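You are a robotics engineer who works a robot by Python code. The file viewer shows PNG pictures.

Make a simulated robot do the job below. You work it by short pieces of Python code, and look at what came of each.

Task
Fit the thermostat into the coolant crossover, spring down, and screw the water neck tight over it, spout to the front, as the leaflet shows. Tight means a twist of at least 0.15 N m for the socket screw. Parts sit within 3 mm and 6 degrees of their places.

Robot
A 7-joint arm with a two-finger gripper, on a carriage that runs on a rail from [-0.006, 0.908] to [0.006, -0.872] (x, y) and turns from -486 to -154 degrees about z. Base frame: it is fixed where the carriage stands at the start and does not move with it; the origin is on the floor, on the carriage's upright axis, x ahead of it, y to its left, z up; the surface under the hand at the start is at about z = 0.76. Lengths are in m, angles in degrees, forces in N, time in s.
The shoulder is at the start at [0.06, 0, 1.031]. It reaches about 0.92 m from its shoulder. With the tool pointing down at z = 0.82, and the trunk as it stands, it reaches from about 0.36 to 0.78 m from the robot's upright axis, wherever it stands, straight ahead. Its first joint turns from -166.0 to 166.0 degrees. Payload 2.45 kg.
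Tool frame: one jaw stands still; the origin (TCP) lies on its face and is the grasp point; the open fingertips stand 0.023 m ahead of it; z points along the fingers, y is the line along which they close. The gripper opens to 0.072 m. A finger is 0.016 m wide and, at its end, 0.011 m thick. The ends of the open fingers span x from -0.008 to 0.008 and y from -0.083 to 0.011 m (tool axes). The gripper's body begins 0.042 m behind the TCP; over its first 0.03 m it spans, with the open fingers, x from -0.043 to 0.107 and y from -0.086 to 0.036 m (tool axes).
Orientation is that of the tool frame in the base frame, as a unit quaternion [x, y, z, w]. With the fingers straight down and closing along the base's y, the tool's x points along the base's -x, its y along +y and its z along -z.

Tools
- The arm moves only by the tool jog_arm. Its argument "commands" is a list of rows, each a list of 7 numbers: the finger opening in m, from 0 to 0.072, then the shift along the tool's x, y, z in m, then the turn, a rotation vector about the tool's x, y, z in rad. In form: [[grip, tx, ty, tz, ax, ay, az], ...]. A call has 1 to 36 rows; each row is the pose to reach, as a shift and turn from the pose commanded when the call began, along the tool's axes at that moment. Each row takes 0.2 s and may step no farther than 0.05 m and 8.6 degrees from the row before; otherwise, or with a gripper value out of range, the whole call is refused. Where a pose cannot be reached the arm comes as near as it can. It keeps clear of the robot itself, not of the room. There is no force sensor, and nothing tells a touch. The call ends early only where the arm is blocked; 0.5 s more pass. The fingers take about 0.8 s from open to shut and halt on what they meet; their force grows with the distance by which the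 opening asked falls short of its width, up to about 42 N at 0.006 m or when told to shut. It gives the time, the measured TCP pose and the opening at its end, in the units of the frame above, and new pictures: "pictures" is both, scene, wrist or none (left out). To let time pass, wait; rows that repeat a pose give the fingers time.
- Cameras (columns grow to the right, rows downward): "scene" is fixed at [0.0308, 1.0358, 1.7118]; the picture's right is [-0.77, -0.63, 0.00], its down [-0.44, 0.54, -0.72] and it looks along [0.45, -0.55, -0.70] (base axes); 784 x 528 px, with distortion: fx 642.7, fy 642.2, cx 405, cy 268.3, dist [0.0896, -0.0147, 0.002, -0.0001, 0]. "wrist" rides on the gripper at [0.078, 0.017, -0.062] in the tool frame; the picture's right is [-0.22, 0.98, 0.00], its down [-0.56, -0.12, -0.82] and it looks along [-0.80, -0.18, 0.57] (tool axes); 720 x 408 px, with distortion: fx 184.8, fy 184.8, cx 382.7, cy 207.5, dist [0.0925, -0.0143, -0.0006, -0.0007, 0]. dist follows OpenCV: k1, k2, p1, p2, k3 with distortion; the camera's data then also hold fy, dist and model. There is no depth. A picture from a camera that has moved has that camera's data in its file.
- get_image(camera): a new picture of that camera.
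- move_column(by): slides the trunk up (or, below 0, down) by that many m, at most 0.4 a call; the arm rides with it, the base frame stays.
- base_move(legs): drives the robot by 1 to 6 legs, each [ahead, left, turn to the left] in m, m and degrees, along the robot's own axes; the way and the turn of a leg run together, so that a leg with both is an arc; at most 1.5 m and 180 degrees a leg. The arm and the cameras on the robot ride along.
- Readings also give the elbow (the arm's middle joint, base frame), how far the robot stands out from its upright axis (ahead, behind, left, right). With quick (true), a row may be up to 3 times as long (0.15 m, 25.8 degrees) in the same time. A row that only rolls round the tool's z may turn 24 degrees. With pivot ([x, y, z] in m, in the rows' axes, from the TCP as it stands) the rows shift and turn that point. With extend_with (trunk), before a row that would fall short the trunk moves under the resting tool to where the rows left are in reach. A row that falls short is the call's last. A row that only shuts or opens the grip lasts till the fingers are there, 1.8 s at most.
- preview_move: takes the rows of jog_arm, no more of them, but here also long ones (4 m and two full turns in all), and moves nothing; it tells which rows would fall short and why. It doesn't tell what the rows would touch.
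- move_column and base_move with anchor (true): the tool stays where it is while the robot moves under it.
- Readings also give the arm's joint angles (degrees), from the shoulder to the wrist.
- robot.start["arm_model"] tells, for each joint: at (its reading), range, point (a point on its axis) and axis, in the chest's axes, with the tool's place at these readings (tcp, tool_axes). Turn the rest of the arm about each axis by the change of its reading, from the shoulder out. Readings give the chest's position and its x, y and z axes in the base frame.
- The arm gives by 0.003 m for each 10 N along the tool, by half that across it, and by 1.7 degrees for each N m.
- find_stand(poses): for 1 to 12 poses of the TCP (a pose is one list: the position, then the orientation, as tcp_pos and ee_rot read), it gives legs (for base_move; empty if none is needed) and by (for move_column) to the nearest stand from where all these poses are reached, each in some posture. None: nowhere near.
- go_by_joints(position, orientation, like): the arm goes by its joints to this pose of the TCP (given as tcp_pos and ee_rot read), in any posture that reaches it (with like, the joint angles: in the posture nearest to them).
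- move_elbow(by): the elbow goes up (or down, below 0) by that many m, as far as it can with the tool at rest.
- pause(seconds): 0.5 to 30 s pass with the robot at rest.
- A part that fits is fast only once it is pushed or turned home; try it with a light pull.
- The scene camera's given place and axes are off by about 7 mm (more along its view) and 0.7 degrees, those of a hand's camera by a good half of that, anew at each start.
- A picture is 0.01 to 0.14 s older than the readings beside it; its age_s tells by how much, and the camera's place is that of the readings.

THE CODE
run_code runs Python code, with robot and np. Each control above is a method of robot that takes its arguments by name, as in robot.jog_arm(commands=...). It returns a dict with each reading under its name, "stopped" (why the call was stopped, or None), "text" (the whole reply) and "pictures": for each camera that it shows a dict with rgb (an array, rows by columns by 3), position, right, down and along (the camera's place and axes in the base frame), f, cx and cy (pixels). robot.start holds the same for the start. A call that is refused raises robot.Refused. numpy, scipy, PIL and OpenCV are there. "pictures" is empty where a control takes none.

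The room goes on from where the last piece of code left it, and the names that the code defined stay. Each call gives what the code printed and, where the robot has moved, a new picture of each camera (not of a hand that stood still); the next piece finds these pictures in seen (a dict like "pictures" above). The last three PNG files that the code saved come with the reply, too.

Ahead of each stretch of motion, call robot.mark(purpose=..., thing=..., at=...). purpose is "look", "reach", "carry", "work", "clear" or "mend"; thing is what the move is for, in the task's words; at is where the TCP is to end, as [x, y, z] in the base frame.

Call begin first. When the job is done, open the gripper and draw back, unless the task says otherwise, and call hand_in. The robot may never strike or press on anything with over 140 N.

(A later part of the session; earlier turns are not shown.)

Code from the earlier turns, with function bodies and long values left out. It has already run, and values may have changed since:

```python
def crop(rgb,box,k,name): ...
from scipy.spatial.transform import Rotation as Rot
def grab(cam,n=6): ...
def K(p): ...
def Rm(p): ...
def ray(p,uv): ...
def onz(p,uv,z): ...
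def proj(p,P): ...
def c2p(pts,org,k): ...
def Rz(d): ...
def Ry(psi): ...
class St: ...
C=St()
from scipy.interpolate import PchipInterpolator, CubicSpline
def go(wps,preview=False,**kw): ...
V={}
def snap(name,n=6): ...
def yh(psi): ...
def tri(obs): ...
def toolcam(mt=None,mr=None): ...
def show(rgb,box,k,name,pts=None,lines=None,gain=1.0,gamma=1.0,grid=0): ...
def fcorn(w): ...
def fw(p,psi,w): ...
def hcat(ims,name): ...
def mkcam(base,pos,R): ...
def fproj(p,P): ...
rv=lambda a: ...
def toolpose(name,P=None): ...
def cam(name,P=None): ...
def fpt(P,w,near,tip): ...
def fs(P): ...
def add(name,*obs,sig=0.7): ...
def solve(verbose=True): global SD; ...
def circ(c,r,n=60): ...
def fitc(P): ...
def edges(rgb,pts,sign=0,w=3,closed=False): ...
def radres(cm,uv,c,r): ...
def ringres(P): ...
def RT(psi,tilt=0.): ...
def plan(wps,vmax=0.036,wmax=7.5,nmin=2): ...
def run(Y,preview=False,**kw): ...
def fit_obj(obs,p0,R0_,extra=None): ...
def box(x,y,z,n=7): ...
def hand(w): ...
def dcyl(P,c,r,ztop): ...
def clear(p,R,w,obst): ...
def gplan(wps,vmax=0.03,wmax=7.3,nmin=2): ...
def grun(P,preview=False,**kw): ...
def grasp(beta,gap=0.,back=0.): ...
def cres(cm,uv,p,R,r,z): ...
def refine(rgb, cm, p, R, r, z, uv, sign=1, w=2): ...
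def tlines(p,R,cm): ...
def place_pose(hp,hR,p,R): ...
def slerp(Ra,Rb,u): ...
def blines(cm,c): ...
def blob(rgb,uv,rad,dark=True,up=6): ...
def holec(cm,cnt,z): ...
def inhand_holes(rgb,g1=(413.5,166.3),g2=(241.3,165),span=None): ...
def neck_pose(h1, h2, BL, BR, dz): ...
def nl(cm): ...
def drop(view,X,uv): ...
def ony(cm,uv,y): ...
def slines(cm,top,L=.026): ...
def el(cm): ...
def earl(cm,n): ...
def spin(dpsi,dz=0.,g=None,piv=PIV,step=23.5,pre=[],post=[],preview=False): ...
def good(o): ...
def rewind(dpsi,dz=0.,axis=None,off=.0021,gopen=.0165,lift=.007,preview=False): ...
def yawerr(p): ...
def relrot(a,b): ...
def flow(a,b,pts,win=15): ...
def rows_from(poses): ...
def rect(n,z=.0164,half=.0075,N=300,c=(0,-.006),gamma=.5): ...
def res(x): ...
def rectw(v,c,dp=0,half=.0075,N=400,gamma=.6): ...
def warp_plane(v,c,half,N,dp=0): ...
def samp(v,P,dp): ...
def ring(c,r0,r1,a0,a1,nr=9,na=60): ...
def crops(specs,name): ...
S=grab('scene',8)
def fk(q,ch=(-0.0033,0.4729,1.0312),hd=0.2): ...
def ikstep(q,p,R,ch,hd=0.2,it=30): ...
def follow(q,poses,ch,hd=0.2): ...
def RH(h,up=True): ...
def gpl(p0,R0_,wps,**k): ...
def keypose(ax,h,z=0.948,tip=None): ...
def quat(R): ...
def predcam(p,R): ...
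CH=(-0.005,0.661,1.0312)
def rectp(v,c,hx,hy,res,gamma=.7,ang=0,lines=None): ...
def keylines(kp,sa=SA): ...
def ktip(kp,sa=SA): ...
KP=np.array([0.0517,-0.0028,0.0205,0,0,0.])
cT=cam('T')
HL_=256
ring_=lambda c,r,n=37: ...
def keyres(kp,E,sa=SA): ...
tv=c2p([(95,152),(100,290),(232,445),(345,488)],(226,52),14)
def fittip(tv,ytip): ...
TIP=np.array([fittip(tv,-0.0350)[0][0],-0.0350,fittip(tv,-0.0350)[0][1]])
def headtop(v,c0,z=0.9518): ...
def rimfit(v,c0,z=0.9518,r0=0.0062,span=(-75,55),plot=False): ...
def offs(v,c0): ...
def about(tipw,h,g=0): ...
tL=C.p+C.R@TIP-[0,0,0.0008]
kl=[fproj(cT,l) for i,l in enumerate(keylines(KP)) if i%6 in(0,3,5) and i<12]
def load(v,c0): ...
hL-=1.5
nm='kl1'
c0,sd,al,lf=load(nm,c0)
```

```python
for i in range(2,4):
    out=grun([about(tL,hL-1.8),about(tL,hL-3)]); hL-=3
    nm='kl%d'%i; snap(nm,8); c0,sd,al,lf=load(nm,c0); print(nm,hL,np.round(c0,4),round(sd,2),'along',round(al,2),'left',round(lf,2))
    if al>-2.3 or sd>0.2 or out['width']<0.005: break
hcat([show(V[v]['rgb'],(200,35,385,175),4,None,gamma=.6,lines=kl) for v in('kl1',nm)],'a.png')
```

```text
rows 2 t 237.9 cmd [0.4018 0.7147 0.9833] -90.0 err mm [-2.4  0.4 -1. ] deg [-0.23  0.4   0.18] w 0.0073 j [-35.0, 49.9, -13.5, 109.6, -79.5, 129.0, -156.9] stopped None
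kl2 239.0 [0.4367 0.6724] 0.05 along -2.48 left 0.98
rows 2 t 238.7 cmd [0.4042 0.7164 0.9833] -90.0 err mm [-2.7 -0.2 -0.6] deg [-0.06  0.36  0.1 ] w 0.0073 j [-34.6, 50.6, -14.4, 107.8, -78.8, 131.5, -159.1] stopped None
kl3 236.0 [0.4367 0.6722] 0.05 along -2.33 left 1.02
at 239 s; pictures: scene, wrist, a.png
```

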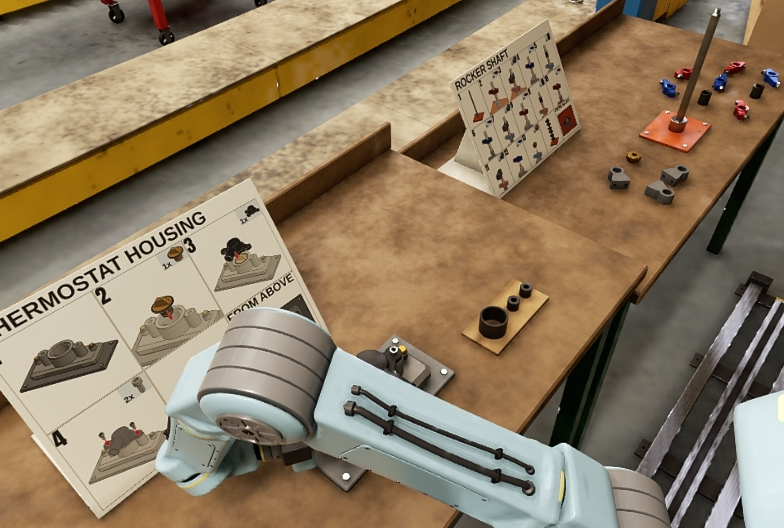

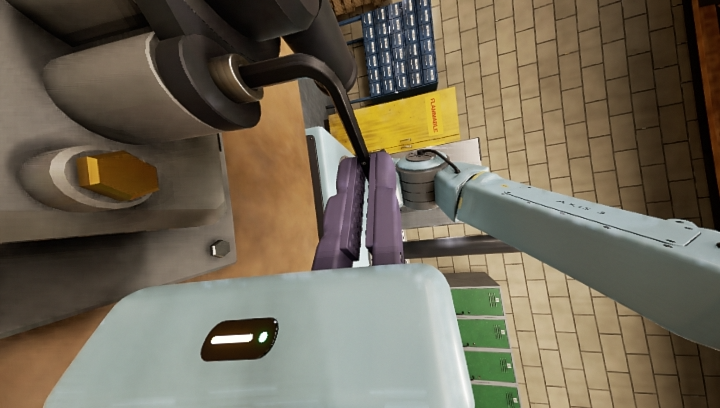

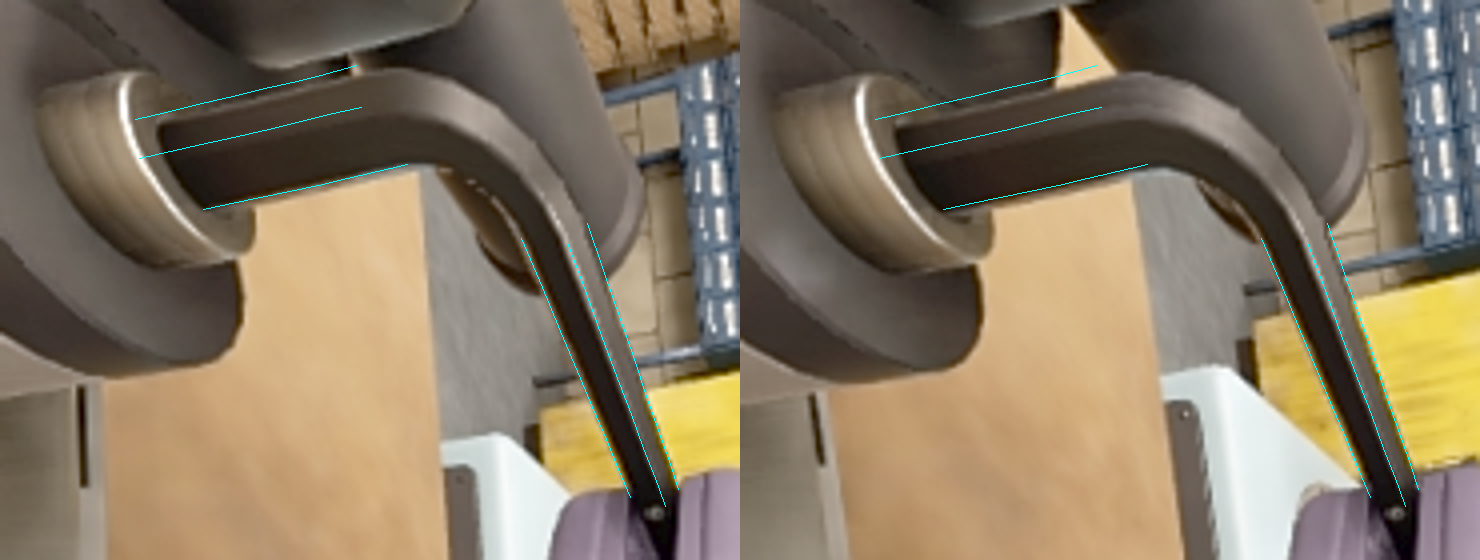

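```python
def RHP(h,phi): return RH(h)@Rot.from_euler('x',phi,degrees=True).as_matrix()
print(RHP(0,30)[:,2])
def hplan(wps,start,vmax=0.03,wmax=7.3,nmin=2):
    """wps: (pos,h,phi,grip); start: (h,phi)"""
    X=np.array([[*C.p,*start,C.g]]+[[*w[0],*w[1:]] for w in wps],float); dn=lambda Y,a,b:np.linalg.norm(np.diff(Y[:,a:b],axis=0),axis=1)
    d=np.maximum(np.maximum(dn(X,0,3)/vmax,dn(X,3,5)/wmax),1e-3); s=np.r_[0,np.cumsum(d)]; f=PchipInterpolator(s,X); n=max(nmin,int(np.ceil(s[-1])))
    while True:
        u=np.arange(n+1)/n; a=min(0.5,2.5/n)
        v=np.where(u<a,u*u/(2*a),np.where(u>1-a,(1-a)-(1-u)**2/(2*a),u-a/2))/(1-a); Y=f(v*s[-1])
        if dn(Y,0,3).max()<=min(.049,vmax*1.25) and dn(Y,3,5).max()<=min(8.4,wmax*1.14): break
        n+=1
    return [(C.g,y[:3].copy(),RHP(y[3],y[4])) for y in Y[1:]]
def dbox(P,lo,hi): return np.linalg.norm(np.maximum(np.maximum(np.array(lo)-P,P-np.array(hi)),0),axis=1).min()
BOX=dict(dome=((.4,.587,.86),(.472,.657,.976)),spout=((.355,.603,.93),(.41,.639,.978)),ears=((.423,.555,.86),(.45,.687,.9525)),cast=((.39,.515,.86),(.482,.727,.897)),brass=((.425,.52,.86),(.448,.722,.917)),bench=((.25,-1,0),(.9,2,.87)),tray=((.34,.245,.86),(.416,.415,.905)))
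def chk(P,q0):
    Qs,E=follow(np.array(q0),P,CH); H_=hand(0.007); H_['key']=np.r_[np.linspace(TIP,TIP*[1,0.1,1],5),np.linspace(TIP*[1,.1,1],[-0.041,-0.0035,0.021],10)]
    for (g,p,R),q,e in zip(P,Qs,E):
        f=fk(q,CH); D={}
        for n,X in H_.items():
            for k,b in BOX.items():
                dd=dbox(p+X@R.T,*b)
                if dd<0.018: D[n+'-'+k]=round(dd*1e3)
        wc=f[2][5]; leaf=(0.59+(wc[2]-.86)*.53-wc[0])*0.88
        print(np.round(p,3),np.round(q).astype(int),round(e,3),'wrist',np.round(wc,2),'leaf',round(leaf,2),D)
HR_=73
sockR=np.array([0.4366+0.0005,0.5688-0.002,0.9518])
pRh=about(sockR+[0,0,0.02],HR_)[1]
fw_=RH(hL+4)[:,2]*0.0005
P1=[about(tL,hL+2),about(tL+fw_,hL+4.5),about(tL+fw_+[0,0,0.002],hL+4.5),about(tL+fw_+[0,0,0.008],hL+4.5),about(tL+fw_+[0,0,0.018],hL+4.5)]
sv=(C.p.copy(),C.R.copy()); C.p=P1[-1][1]
P2=hplan([((0.402,0.712,1.035),232,14,0),((0.41,0.68,1.06),200,50,0),((0.43,0.625,1.065),157,62,0),((0.46,0.565,1.06),113,48,0),((0.478,0.535,1.035),82,13,0),(pRh,HR_,0,0)],(hL+4.5,0))
C.p,C.R=sv
print(len(P2)); chk(P1+P2,out['joint angles'])
print(robot.preview_move(commands=rows_from((P1+P2)[:36]))['text'])
```

```text
[ 0.866  0.    -0.5  ]
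31
[0.403 0.715 0.983] [ -35   50  -14  109  -79  130 -158] 0.0 wrist [0.5  0.87 0.98] leaf 0.14 {'body-cast': 11, 'body-brass': 16, 'key-dome': 13, 'key-ears': 0}
[0.4   0.713 0.983] [ -35   49  -13  110  -80  128 -156] 0.0 wrist [0.49 0.87 0.98] leaf 0.15 {'body-cast': 11, 'body-brass': 16, 'key-dome': 12, 'key-ears': 0}
[0.4   0.713 0.985] [ -35   49  -13  110  -80  128 -156] 0.0 wrist [0.49 0.87 0.99] leaf 0.15 {'body-cast': 11, 'body-brass': 16, 'key-dome': 12, 'key-ears': 0}
[0.4   0.713 0.991] [ -36   48  -14  110  -80  129 -157] 0.0 wrist [0.49 0.87 0.99] leaf 0.15 {'body-cast': 13, 'body-brass': 16, 'key-dome': 12, 'key-ears': 4}
[0.4   0.713 1.001] [ -36   47  -15  110  -81  130 -159] 0.0 wrist [0.49 0.87 1.  ] leaf 0.15 {'body-brass': 16, 'key-dome': 12, 'key-ears': 14}
[0.401 0.713 1.005] [ -36   46  -14  110  -81  130 -159] 0.0 wrist [0.49 0.87 1.01] leaf 0.16 {'body-brass': 17, 'key-dome': 13, 'key-ears': 17}
[0.401 0.713 1.016] [ -35   44  -14  110  -79  129 -159] 0.0 wrist [0.5  0.87 1.03] leaf 0.16 {'key-dome': 14}
[0.402 0.712 1.031] [ -33   40  -13  108  -75  129 -159] 0.0 wrist [0.51 0.86 1.07] leaf 0.17 {}
[0.403 0.711 1.039] [ -30   37  -13  107  -70  127 -158] 0.0 wrist [0.52 0.84 1.09] leaf 0.18 {}
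[0.404 0.708 1.045] [ -28   34  -12  107  -64  123 -155] 0.0 wrist [0.52 0.82 1.12] leaf 0.18 {}
[0.405 0.703 1.05 ] [ -25   32  -11  106  -58  119 -151] 0.0 wrist [0.52 0.8  1.14] leaf 0.19 {}
[0.406 0.698 1.054] [ -23   29  -12  107  -52  115 -147] 0.0 wrist [0.52 0.78 1.16] leaf 0.2 {}
[0.407 0.691 1.057] [ -21   27  -12  107  -46  111 -144] 0.0 wrist [0.52 0.76 1.18] leaf 0.21 {}
[0.409 0.685 1.059] [ -19   25  -13  107  -41  107 -140] 0.0 wrist [0.52 0.73 1.19] leaf 0.22 {}
[0.411 0.678 1.06 ] [ -17   24  -14  108  -37  105 -137] 0.0 wrist [0.52 0.71 1.2 ] leaf 0.22 {}
[0.413 0.67  1.062] [ -16   24  -16  108  -33  103 -134] 0.0 wrist [0.52 0.69 1.21] leaf 0.23 {}
[0.416 0.661 1.063] [ -14   23  -17  108  -29  100 -130] 0.0 wrist [0.52 0.67 1.21] leaf 0.23 {}
[0.42  0.651 1.064] [ -13   22  -19  108  -25   98 -126] 0.0 wrist [0.51 0.64 1.22] leaf 0.24 {}
[0.424 0.64  1.065] [ -11   22  -21  108  -21   97 -122] 0.0 wrist [0.51 0.62 1.22] leaf 0.24 {}
[0.428 0.63  1.065] [ -10   22  -23  108  -18   96 -118] 0.0 wrist [0.51 0.6  1.23] leaf 0.24 {}
[0.432 0.62  1.065] [  -9   23  -24  107  -15   97 -115] 0.0 wrist [0.51 0.58 1.23] leaf 0.24 {}
[0.437 0.61  1.065] [  -7   24  -26  106  -13   98 -112] 0.0 wrist [0.51 0.56 1.22] leaf 0.24 {}
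[0.442 0.599 1.064] [  -5   25  -27  105  -10  101 -110] 0.0 wrist [0.51 0.54 1.22] leaf 0.24 {}
[0.448 0.588 1.063] [  -3   27  -28  104   -8  104 -109] 0.0 wrist [0.51 0.51 1.21] leaf 0.23 {}
[0.453 0.578 1.062] [   0   29  -29  102   -5  107 -108] 0.0 wrist [0.51 0.49 1.21] leaf 0.23 {}
[0.458 0.569 1.061] [   2   30  -30  102   -2  110 -107] 0.0 wrist [0.51 0.46 1.2 ] leaf 0.23 {}
[0.462 0.562 1.059] [   5   31  -30  102    0  113 -106] 0.0 wrist [0.51 0.44 1.19] leaf 0.23 {}
[0.465 0.556 1.057] [   7   33  -30  102    3  116 -106] 0.0 wrist [0.5  0.43 1.18] leaf 0.23 {}
[0.469 0.55  1.054] [  10   34  -29  102    5  120 -107] 0.0 wrist [0.49 0.41 1.16] leaf 0.23 {}
[0.472 0.545 1.05 ] [  14   36  -27  103    8  124 -109] 0.0 wrist [0.48 0.39 1.14] leaf 0.22 {}
[0.474 0.54  1.045] [  17   38  -25  104   10  128 -111] 0.0 wrist [0.47 0.37 1.12] leaf 0.22 {}
[0.477 0.537 1.039] [  20   40  -23  105   13  131 -114] 0.0 wrist [0.46 0.36 1.09] leaf 0.22 {}
[0.479 0.534 1.032] [  23   42  -21  107   16  134 -117] 0.0 wrist [0.45 0.36 1.07] leaf 0.22 {}
[0.48  0.533 1.02 ] [  26   44  -18  109   19  136 -120] 0.0 wrist [0.44 0.36 1.04] leaf 0.22 {}
[0.481 0.532 1.01 ] [  28   46  -16  111   21  138 -123] 0.0 wrist [0.43 0.36 1.01] leaf 0.21 {}
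[0.481 0.532 1.007] [  28   46  -15  111   21  138 -124] 0.0 wrist [0.43 0.36 1.01] leaf 0.21 {}
every row is in reach
at 239 s; pictures: scene, wrist
```

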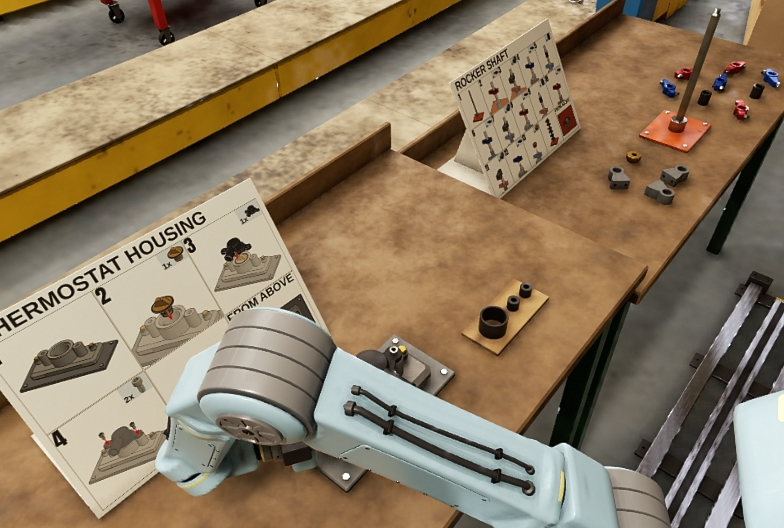

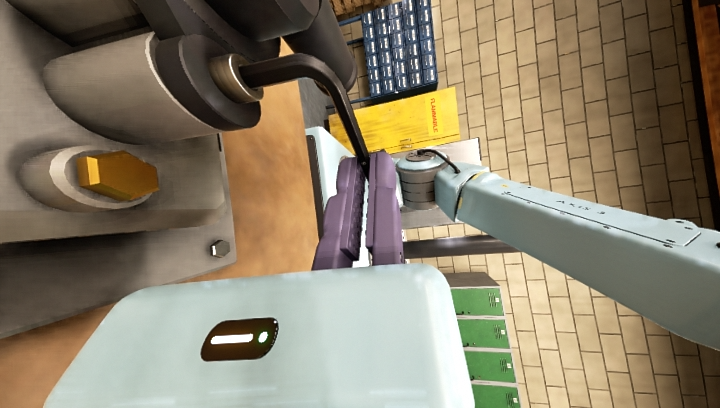

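```python
robot.mark(purpose='carry',thing='hex key',at=[float(x) for x in pRh])
out=grun(P1)
k10=snap('k10',10)
hcat([show(V[v]['rgb'],(160,35,385,175),3.4,None,gamma=.6,lines=kl) for v in('k5','k10')],'a.png')
c0,sd,al,lf=load('k10',(0.436,0.670)); print(c0,sd)
hcat([rectp('k5',(0.4368,0.6696,0.9518),0.008,0.008,0.00003,gamma=.6),rectp('k10',(*c0,0.9518),0.008,0.008,0.00003,gamma=.6)],'b.png')
```

```text
rows 5 t 240.0 cmd [0.4004 0.7133 1.0013] -90.0 err mm [ 1.   0.5 -0.7] deg [ 0.06  0.23 -0.07] w 0.0073 j [-36.2, 47.5, -14.6, 110.4, -81.4, 129.9, -159.0] stopped None
[0.4347 0.6713] 0.03429240115283912
at 240 s; pictures: scene, wrist, a.png, b.png
```

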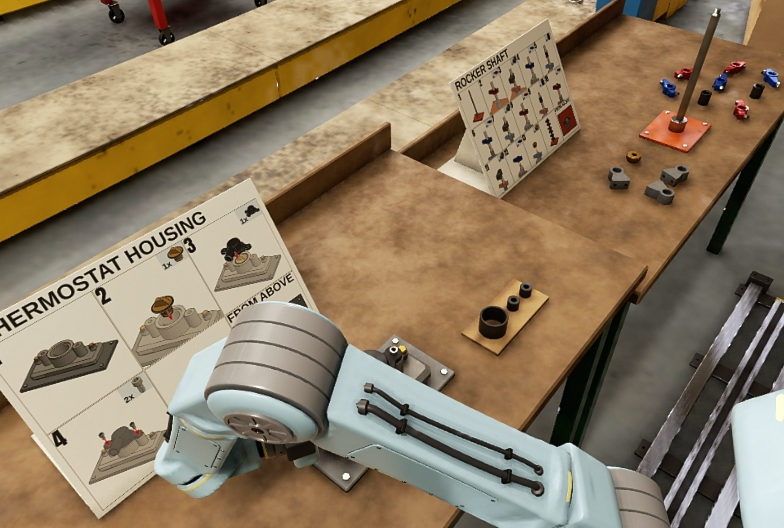

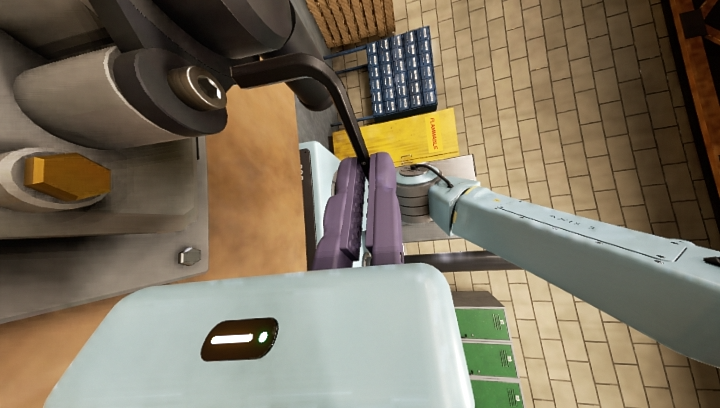

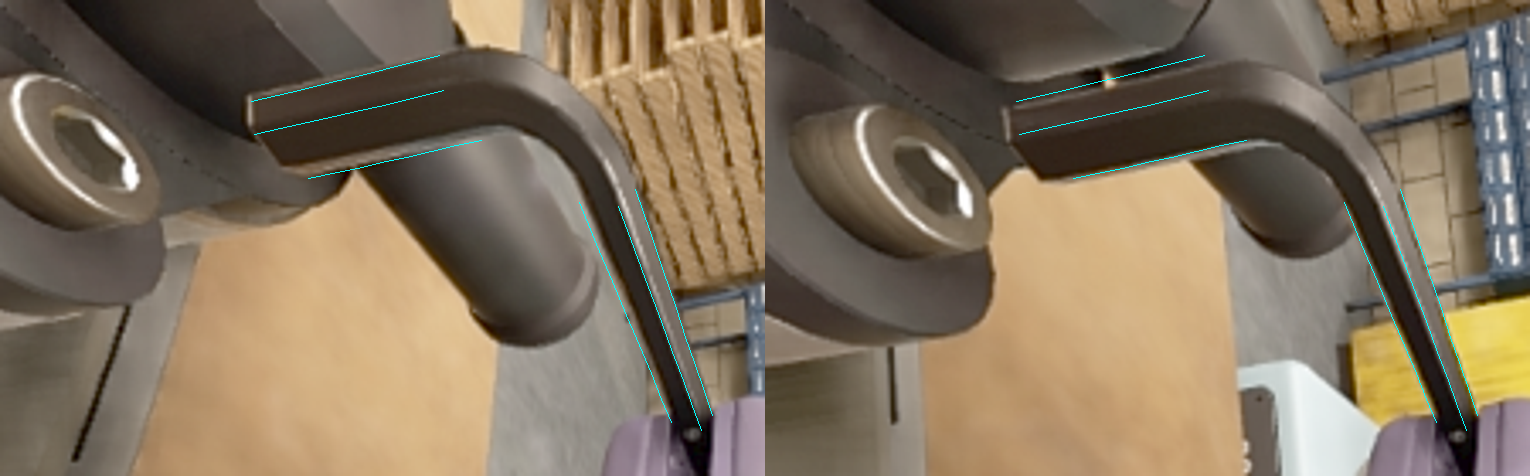

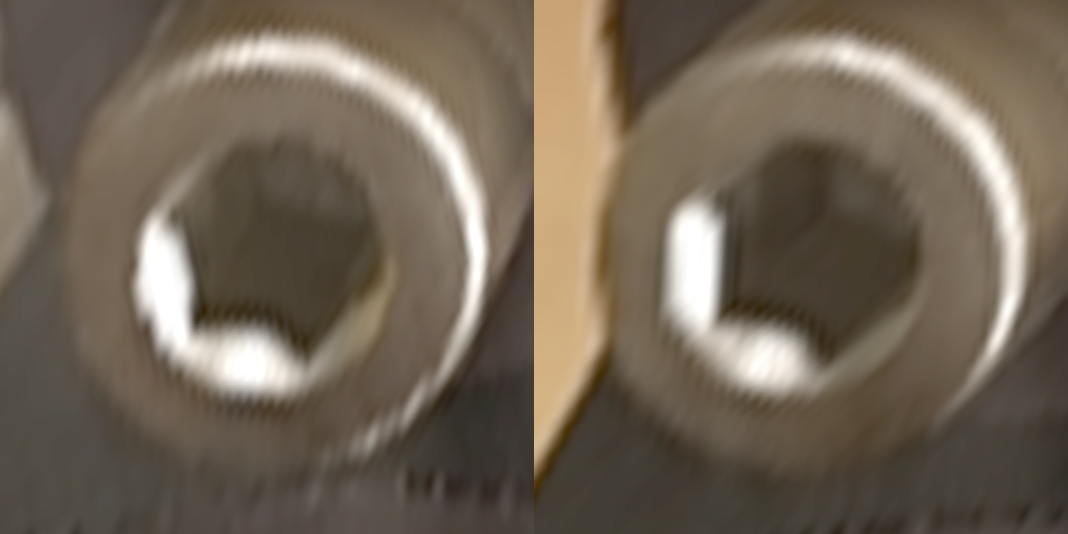

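```python
HR_=70
TIP0=TIP.copy(); TIP=TIP0+[0,0,-0.0028]
pRh=about(sockR+[0,0,0.02],HR_)[1]
P2=hplan([((0.402,0.712,1.035),232,14,0),((0.41,0.68,1.06),200,50,0),((0.43,0.625,1.065),157,62,0),((0.458,0.565,1.06),112,48,0),((0.476,0.535,1.035),80,13,0),(pRh,HR_,0,0)],(hL+4.5,0))
robot.mark(purpose='carry',thing='hex key',at=[float(x) for x in pRh])
out=grun(P2)
r1=snap('r1',12)
c0,sd,al,lf=load('r1',sockR); print(c0,sd,al,lf)
show(r1['rgb'],(130,30,390,180),5,'a.png',gamma=.6,lines=[fproj(cam('r1'),ring_((*c0,0.9515),0.0062))])
rectp('r1',(*c0,0.9518),0.008,0.008,0.00002,gamma=.6).save('b.png')
hcat([show(V[v]['rgb'],(224,54,274,94),14,None,gamma=.5) for v in('k5','r1')],'c.png')
```

```text
rows 31 t 246.6 cmd [0.4799 0.5319 1.0068] 0.0 err mm [1.  1.6 1. ] deg [-0.23  0.12  0.05] w 0.0073 j [27.8, 45.8, -16.1, 113.0, 24.7, 136.3, -122.9] stopped None
[0.4358 0.5682] 0.07743464324900032 27.907704844395617 -2.527050175213922
at 247 s; pictures: scene, wrist, a.png, b.png, c.png
```

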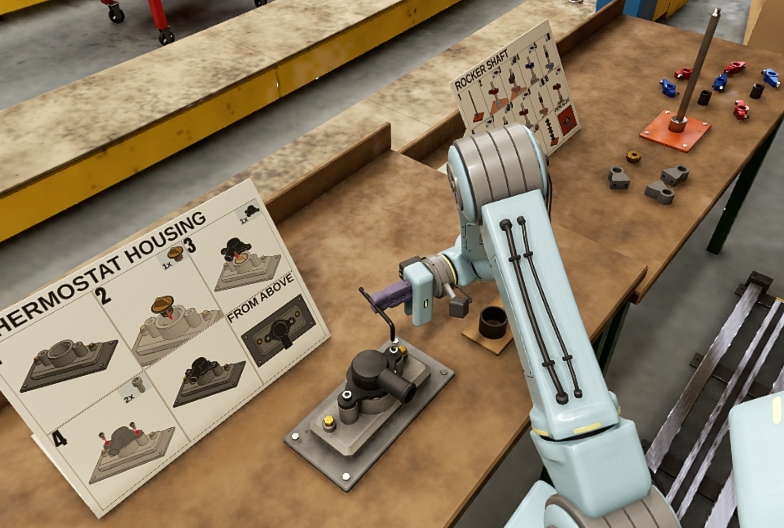

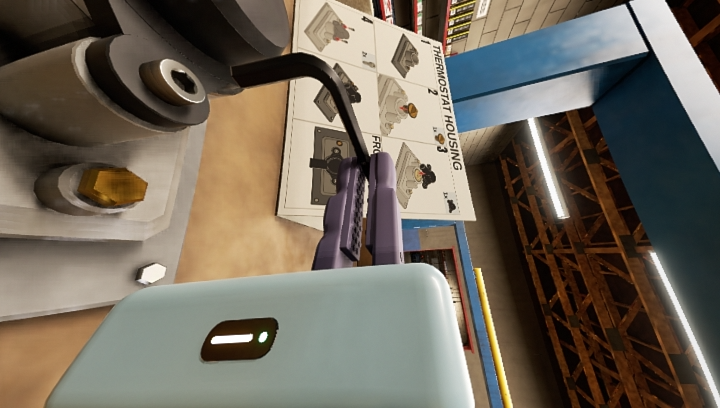

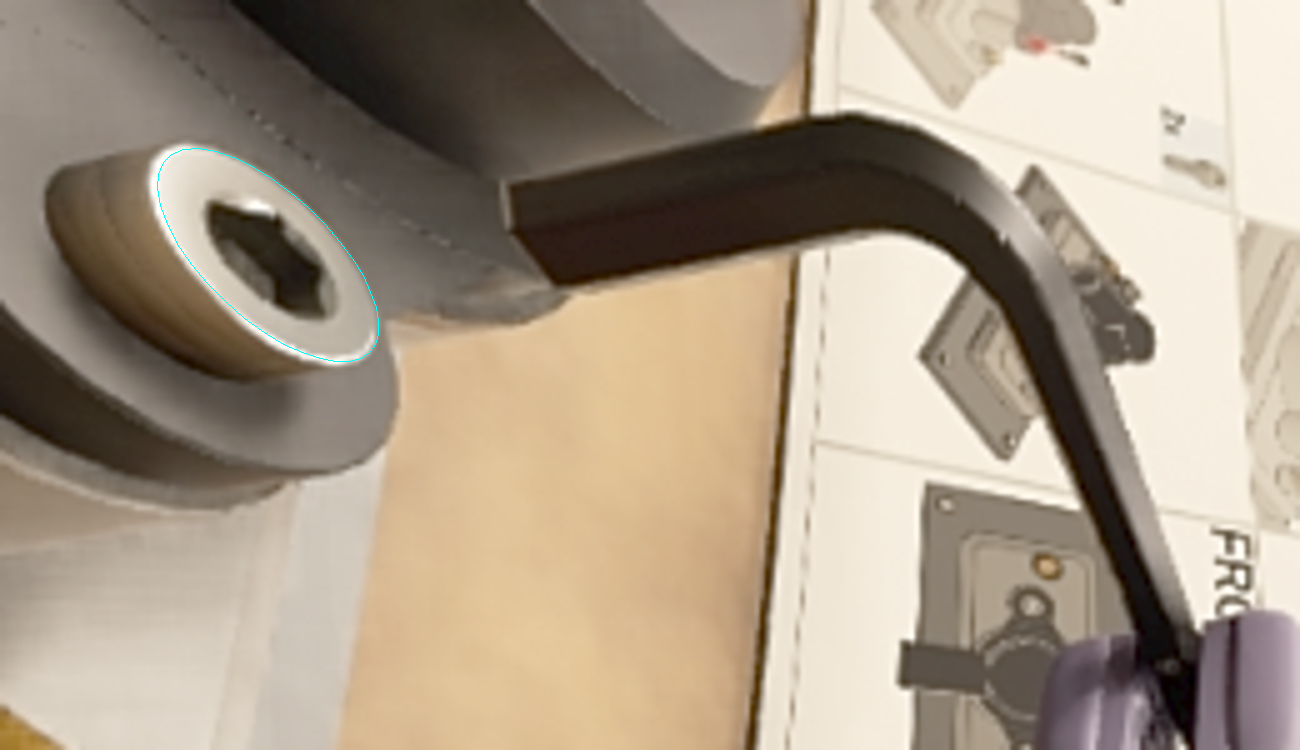

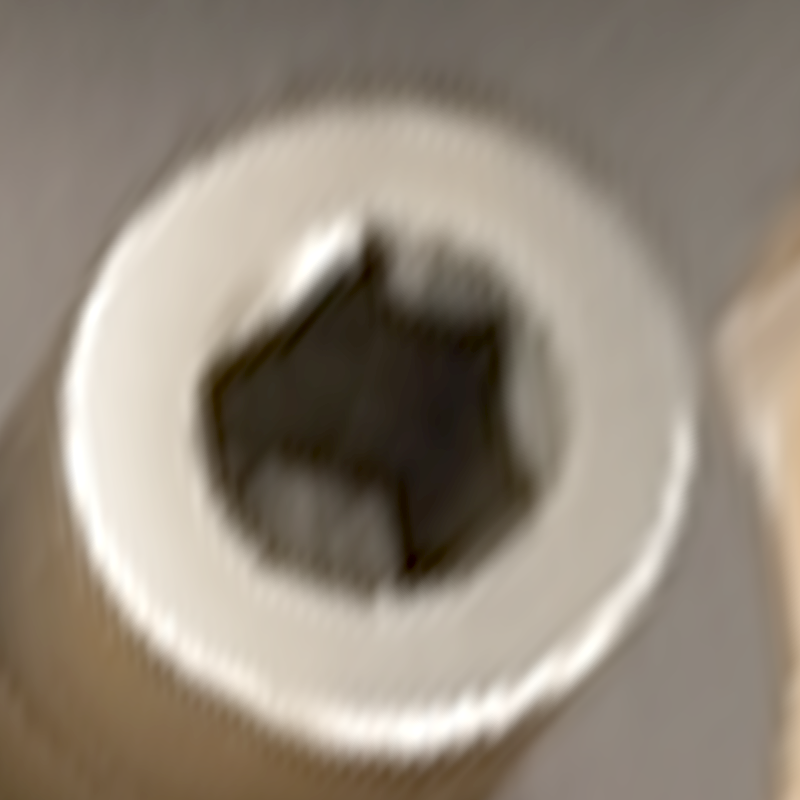

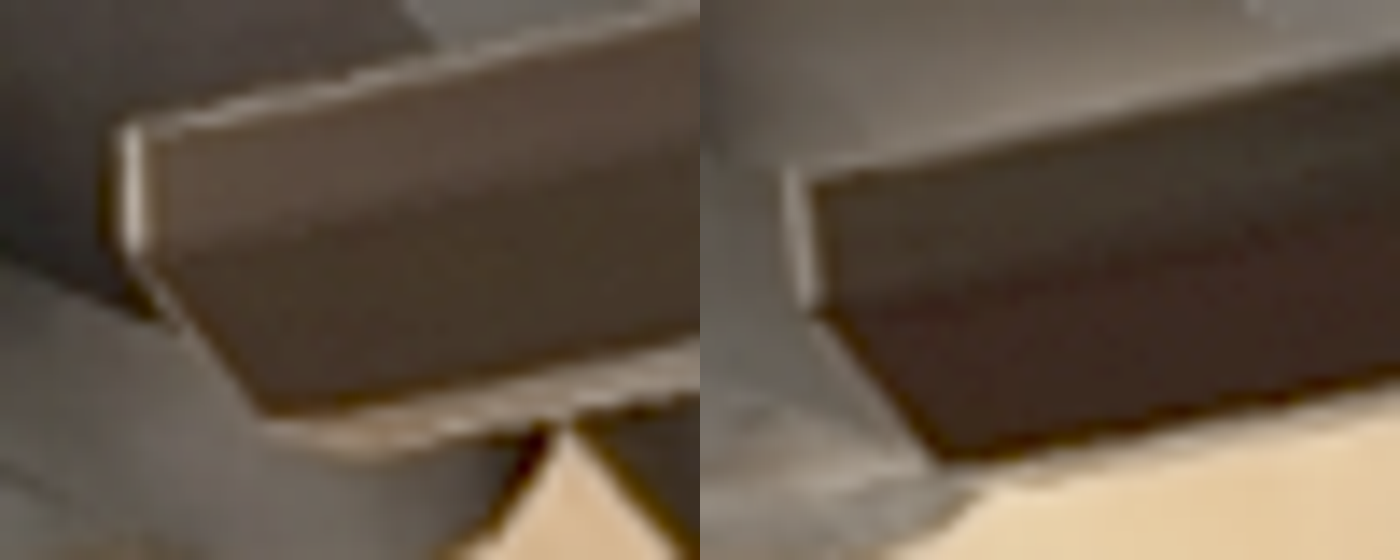

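```python
tv2=tv+np.array([-33,48])/14
x=fittip(tv2,-0.035)[0]; TIP=np.array([x[0],-0.035,x[1]]); print(TIP,np.degrees((TIP0-TIP)[2]/0.052))
def circ3(c,a,r,n=37):
    a=a/np.linalg.norm(a); u=np.cross(a,[0.3,0.1,1]); u/=np.linalg.norm(u); w=np.cross(a,u); t=np.linspace(0,2*np.pi,n)[:,None]; return c+r*(np.cos(t)*u+np.sin(t)*w)
cs=cam('S')
f=fk([-59,32.5,-59,124,26,53,41]); print(f[0])
wc=f[2][5]+(np.array([0.4431,0.570,0.9745])-f[0]); a6=f[3][5]
show(S['rgb'],(330,190,440,320),7,'a.png',lines=[fproj(cs,circ3(wc+a6*o,a6,0.042)) for o in(0.02,0.045)],pts=fproj(cs,[wc]))
S13=grab('scene',8); f=fk(out['joint angles'],CH); wc=f[2][5]; a6=f[3][5]
show(S13['rgb'],(350,200,540,370),5,'b.png',lines=[fproj(cs,circ3(wc+a6*o,a6,0.042)) for o in(0.02,0.045)],pts=fproj(cs,[wc]))
tt=np.array([0.4357,0.568,0.948])
PP=[about(tt,h) for h in(68,60,52,45)]; chk(PP,out['joint angles'])
Qs,E=follow(np.array(out['joint angles']),PP,CH)
for q in Qs:
    f=fk(q,CH); X=np.r_[circ3(f[2][5]+f[3][5]*0.045,f[3][5],0.042)]; print(np.round(X[X[:,2].argmin()],3))
```

```text
[ 0.052  -0.035   0.0186] 2.60538642302441
[0.442  0.5693 0.975 ]
[0.477 0.531 0.983] [  28   49  -16  114   27  135 -126] 0.0 wrist [0.41 0.36 0.98] leaf 0.22 {'body-cast': 13, 'key-ears': 0}
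[0.471 0.526 0.983] [  28   48  -19  119   33  134 -127] 0.0 wrist [0.38 0.37 0.98] leaf 0.24 {'body-cast': 13, 'body-brass': 18, 'key-ears': 0}
[0.465 0.521 0.983] [  27   47  -21  125   40  134 -129] 0.0 wrist [0.35 0.38 0.98] leaf 0.27 {'body-cast': 11, 'body-brass': 17, 'key-ears': 0}
[0.459 0.518 0.983] [  27   46  -23  129   45  134 -131] 0.0 wrist [0.33 0.39 0.98] leaf 0.29 {'body-cast': 9, 'key-ears': 0}
[0.426 0.366 0.924]
[0.397 0.368 0.924]
[0.368 0.381 0.923]
[0.344 0.39  0.923]
at 247 s; pictures: a.png, b.png
```

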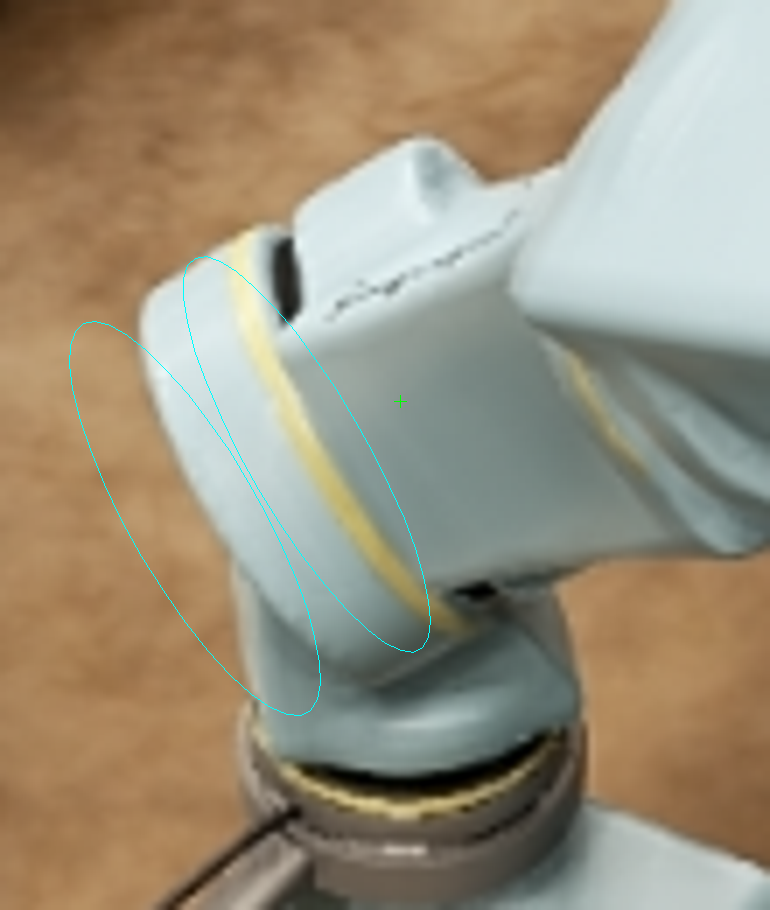

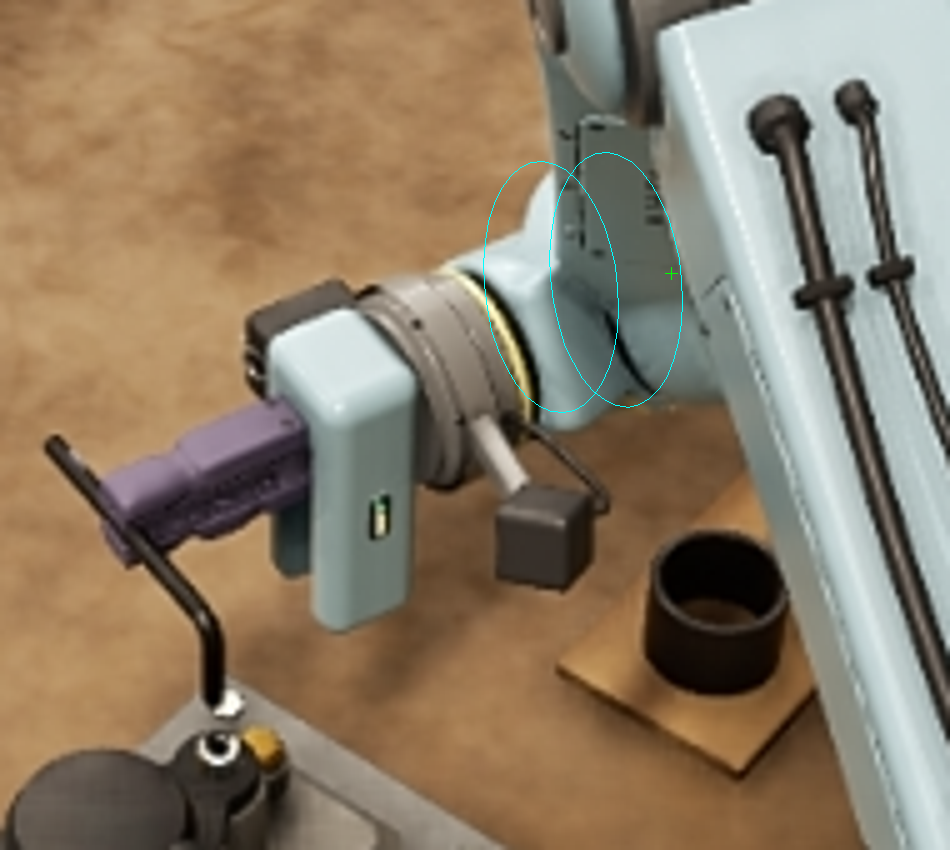

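```python
HR_=68.5
p,R=toolpose('r1'); dcorr=(C.p+C.R@TIP)-(p+R@TIP)
tR_=np.array([0.4357,0.568,0.9518+0.0025])+dcorr
t0=C.p+C.R@TIP
robot.mark(purpose='carry',thing='hex key',at=[float(x) for x in about(tR_,HR_)[1]])
out=grun([about(t0+(tR_-t0)*np.array([a,a,b]),70+(HR_-70)*a) for a,b in[(0.4,0.15),(0.9,0.5),(1,0.85),(1,1)]])
r2=snap('r2',12); offs('r2',(0.4357,0.568))
show(r2['rgb'],(190,40,300,110),11,'a.png',gamma=.6)
rectp('r2',(0.4357,0.568,0.9518),0.01,0.01,0.00003,gamma=.6).save('b.png')
```

```text
rows 4 t 247.6 cmd [0.4774 0.5319 0.9893] 0.0 err mm [ 0.2  1.9 -1.7] deg [-0.22  0.12  0.06] w 0.0073 j [28.1, 47.6, -16.1, 114.1, 26.5, 134.9, -124.5] stopped None
r2 head [0.4361 0.5684] sd 0.08 free [0.4363 0.5685 0.0064] tip [0.4357 0.568  0.9543] along mm 3.37 left mm 0.12 tan el 0.735 e [0.59 0.81]
at 248 s; pictures: scene, wrist, a.png, b.png
```

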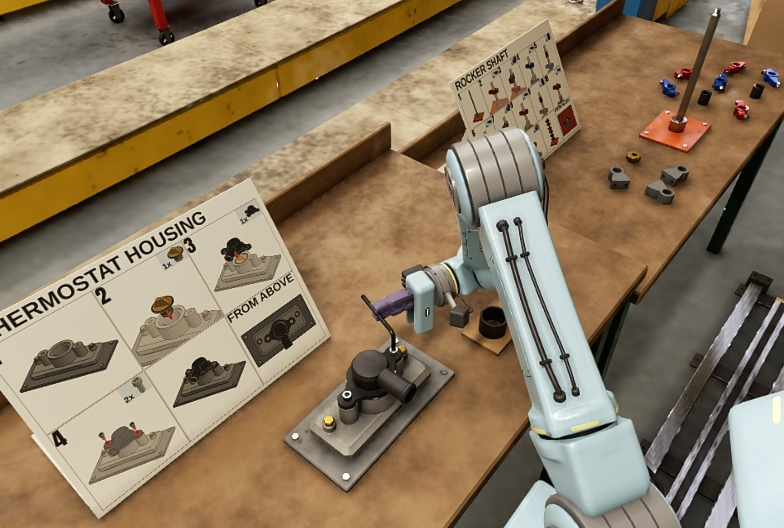

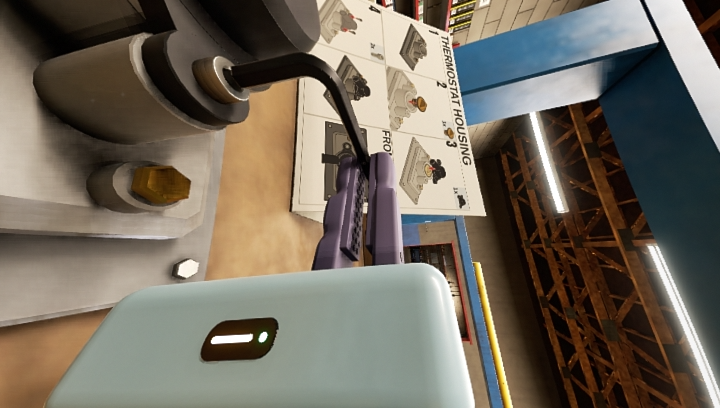

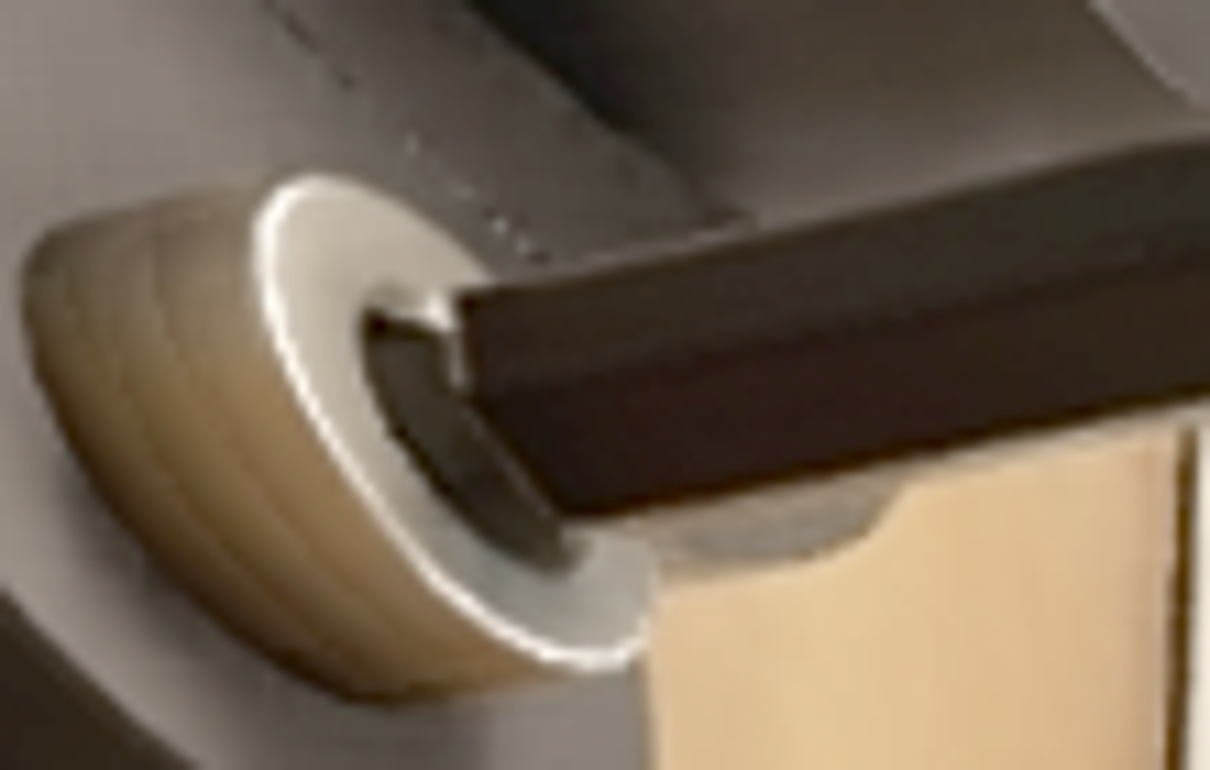

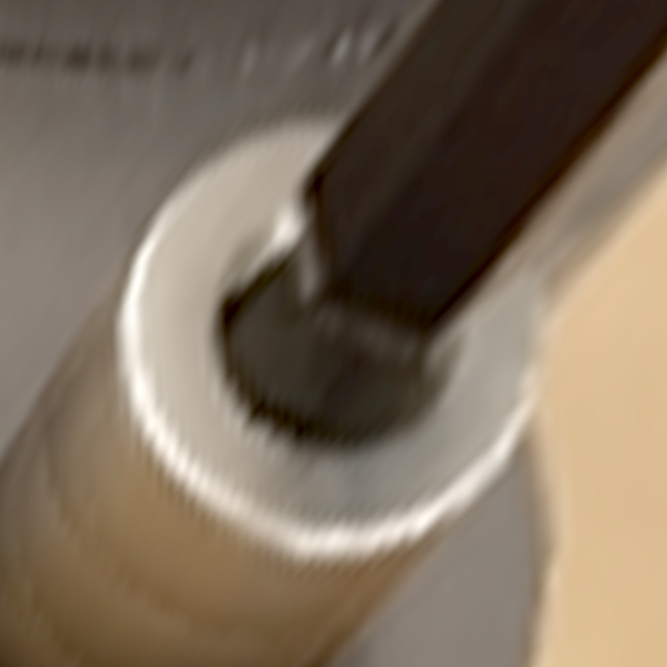

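```python
t1=C.p+C.R@TIP+0.0003*np.array([0.59,0.81,0])
out=grun([about(t1-[0,0,0.0008],HR_),about(t1-[0,0,0.0022],HR_),about(t1-[0,0,0.0034],HR_),about(t1-[0,0,0.004],HR_-1.5),about(t1-[0,0,0.0045],HR_-3)])
r3=snap('r3',12); offs('r3',(0.4361,0.5684))
show(r3['rgb'],(190,40,300,110),11,'a.png',gamma=.6)
```

```text
rows 5 t 249.1 cmd [0.4757 0.53   0.9848] 0.0 err mm [0.4 0.7 0.7] deg [0.1  0.06 0.26] w 0.0073 j [28.3, 47.9, -16.6, 115.8, 29.0, 134.3, -125.5] stopped None
r3 head [0.4361 0.5686] sd 0.07 free [0.4362 0.5687 0.0063] tip [0.436  0.5684 0.9499] along mm -2.51 left mm -0.02 tan el 0.674 e [0.63 0.78]
at 249 s; pictures: scene, wrist, a.png
```

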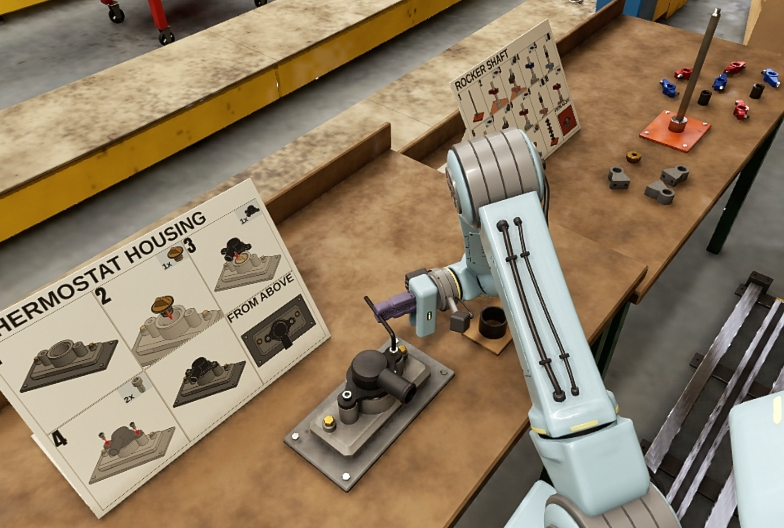

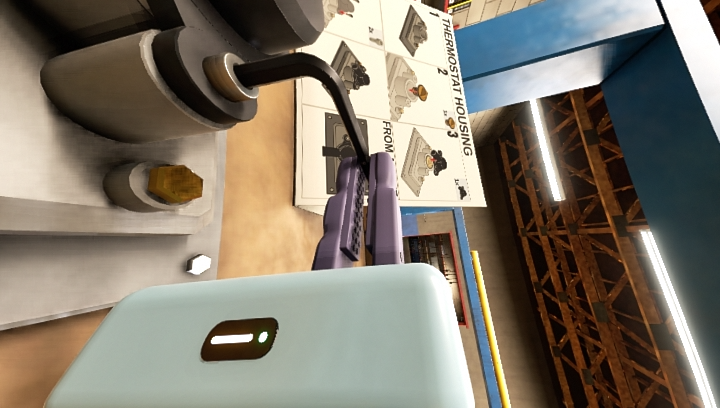

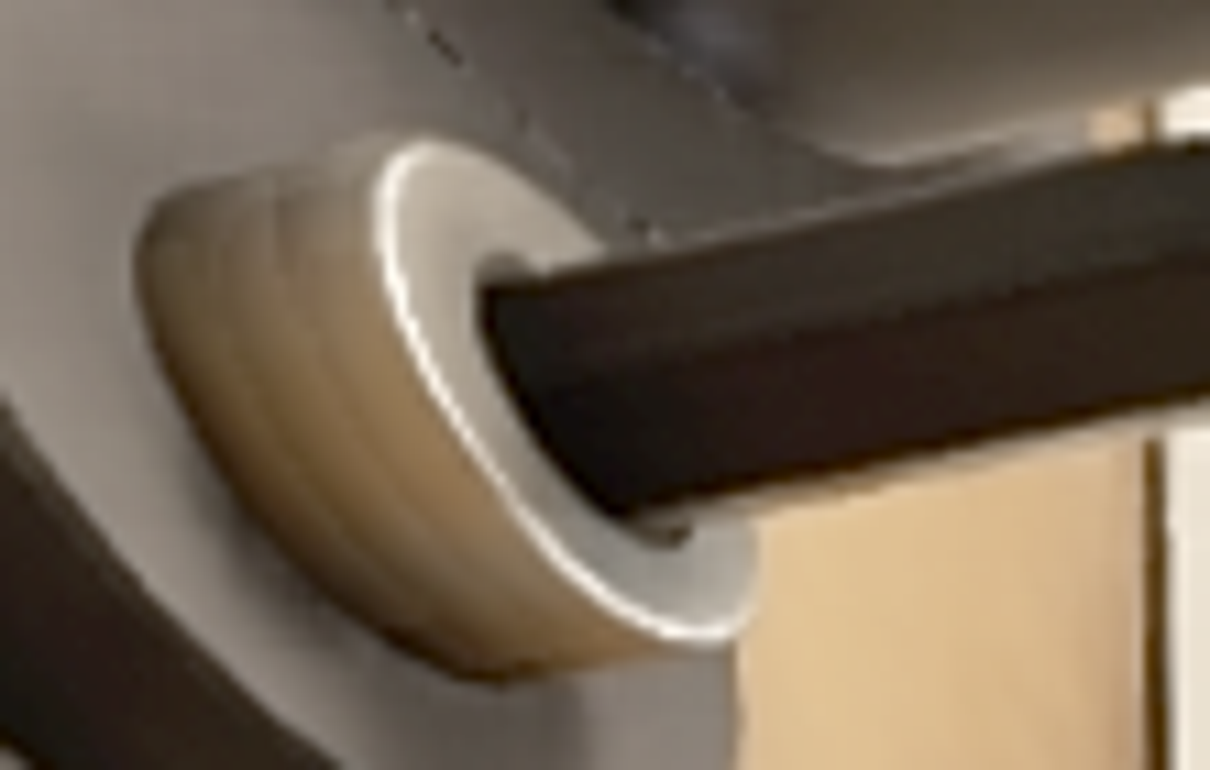

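```python
hR=HR_-3; tR2=C.p+C.R@TIP-[0,0,0.0021]
robot.mark(purpose='work',thing='socket screw',at=[float(x) for x in about(tR2,hR-17)[1]])
out=grun([about(tR2+[0,0,0.0008],hR),about(tR2,hR),about(tR2,hR-2.5),about(tR2,hR-5)]); hR-=5
c0=(0.4361,0.5686); snap('kr0',8); c0,sd,al,lf=load('kr0',c0); print('kr0',hR,np.round(c0,4),round(sd,2),'along',round(al,2),'left',round(lf,2)); nm='kr0'
for i in range(1,5):
    if al>-2.7 or sd>0.25 or out['width']<0.005: break
    st=4 if al<-4.2 else 3
    out=grun([about(tR2,hR-st*.6),about(tR2,hR-st)]); hR-=st
    nm='kr%d'%i; snap(nm,8); c0,sd,al,lf=load(nm,c0); print(nm,hR,np.round(c0,4),round(sd,2),'along',round(al,2),'left',round(lf,2))
hcat([show(V[v]['rgb'],(200,35,385,175),4,None,gamma=.6,lines=kl) for v in('kr0',nm)],'a.png')
```

```text
rows 4 t 250.2 cmd [0.4722 0.5267 0.9827] -90.0 err mm [-0.1  2.3 -0.8] deg [0.02 0.08 0.25] w 0.0073 j [28.1, 47.5, -18.0, 118.9, 33.1, 133.5, -126.6] stopped None
kr0 60.5 [0.4363 0.5686] 0.06 along -5.89 left 0.08
rows 2 t 251.1 cmd [0.4692 0.5243 0.9827] 0.0 err mm [ 0.8  2.2 -1. ] deg [-0.05  0.1   0.22] w 0.0073 j [27.0, 47.2, -20.2, 121.6, 36.0, 134.4, -128.4] stopped None
kr1 56.5 [0.4359 0.568 ] 0.07 along -5.12 left 0.24
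rows 2 t 251.8 cmd [0.466  0.5221 0.9827] -180.0 err mm [1.9 2.4 0.6] deg [ 0.13 -0.13  0.3 ] w 0.0073 j [26.8, 46.8, -21.1, 124.0, 39.0, 134.1, -129.3] stopped None
kr2 52.5 [0.4356 0.5678] 0.1 along -5.02 left 0.24
rows 2 t 252.5 cmd [0.4627 0.5201 0.9827] -90.0 err mm [ 1.2  1.8 -1.4] deg [ 0.05 -0.1   0.53] w 0.0073 j [26.6, 46.4, -21.8, 126.5, 42.2, 134.0, -130.3] stopped None
kr3 48.5 [0.4354 0.5678] 0.36 along -4.92 left 0.19
at 252 s; pictures: scene, wrist, a.png
```

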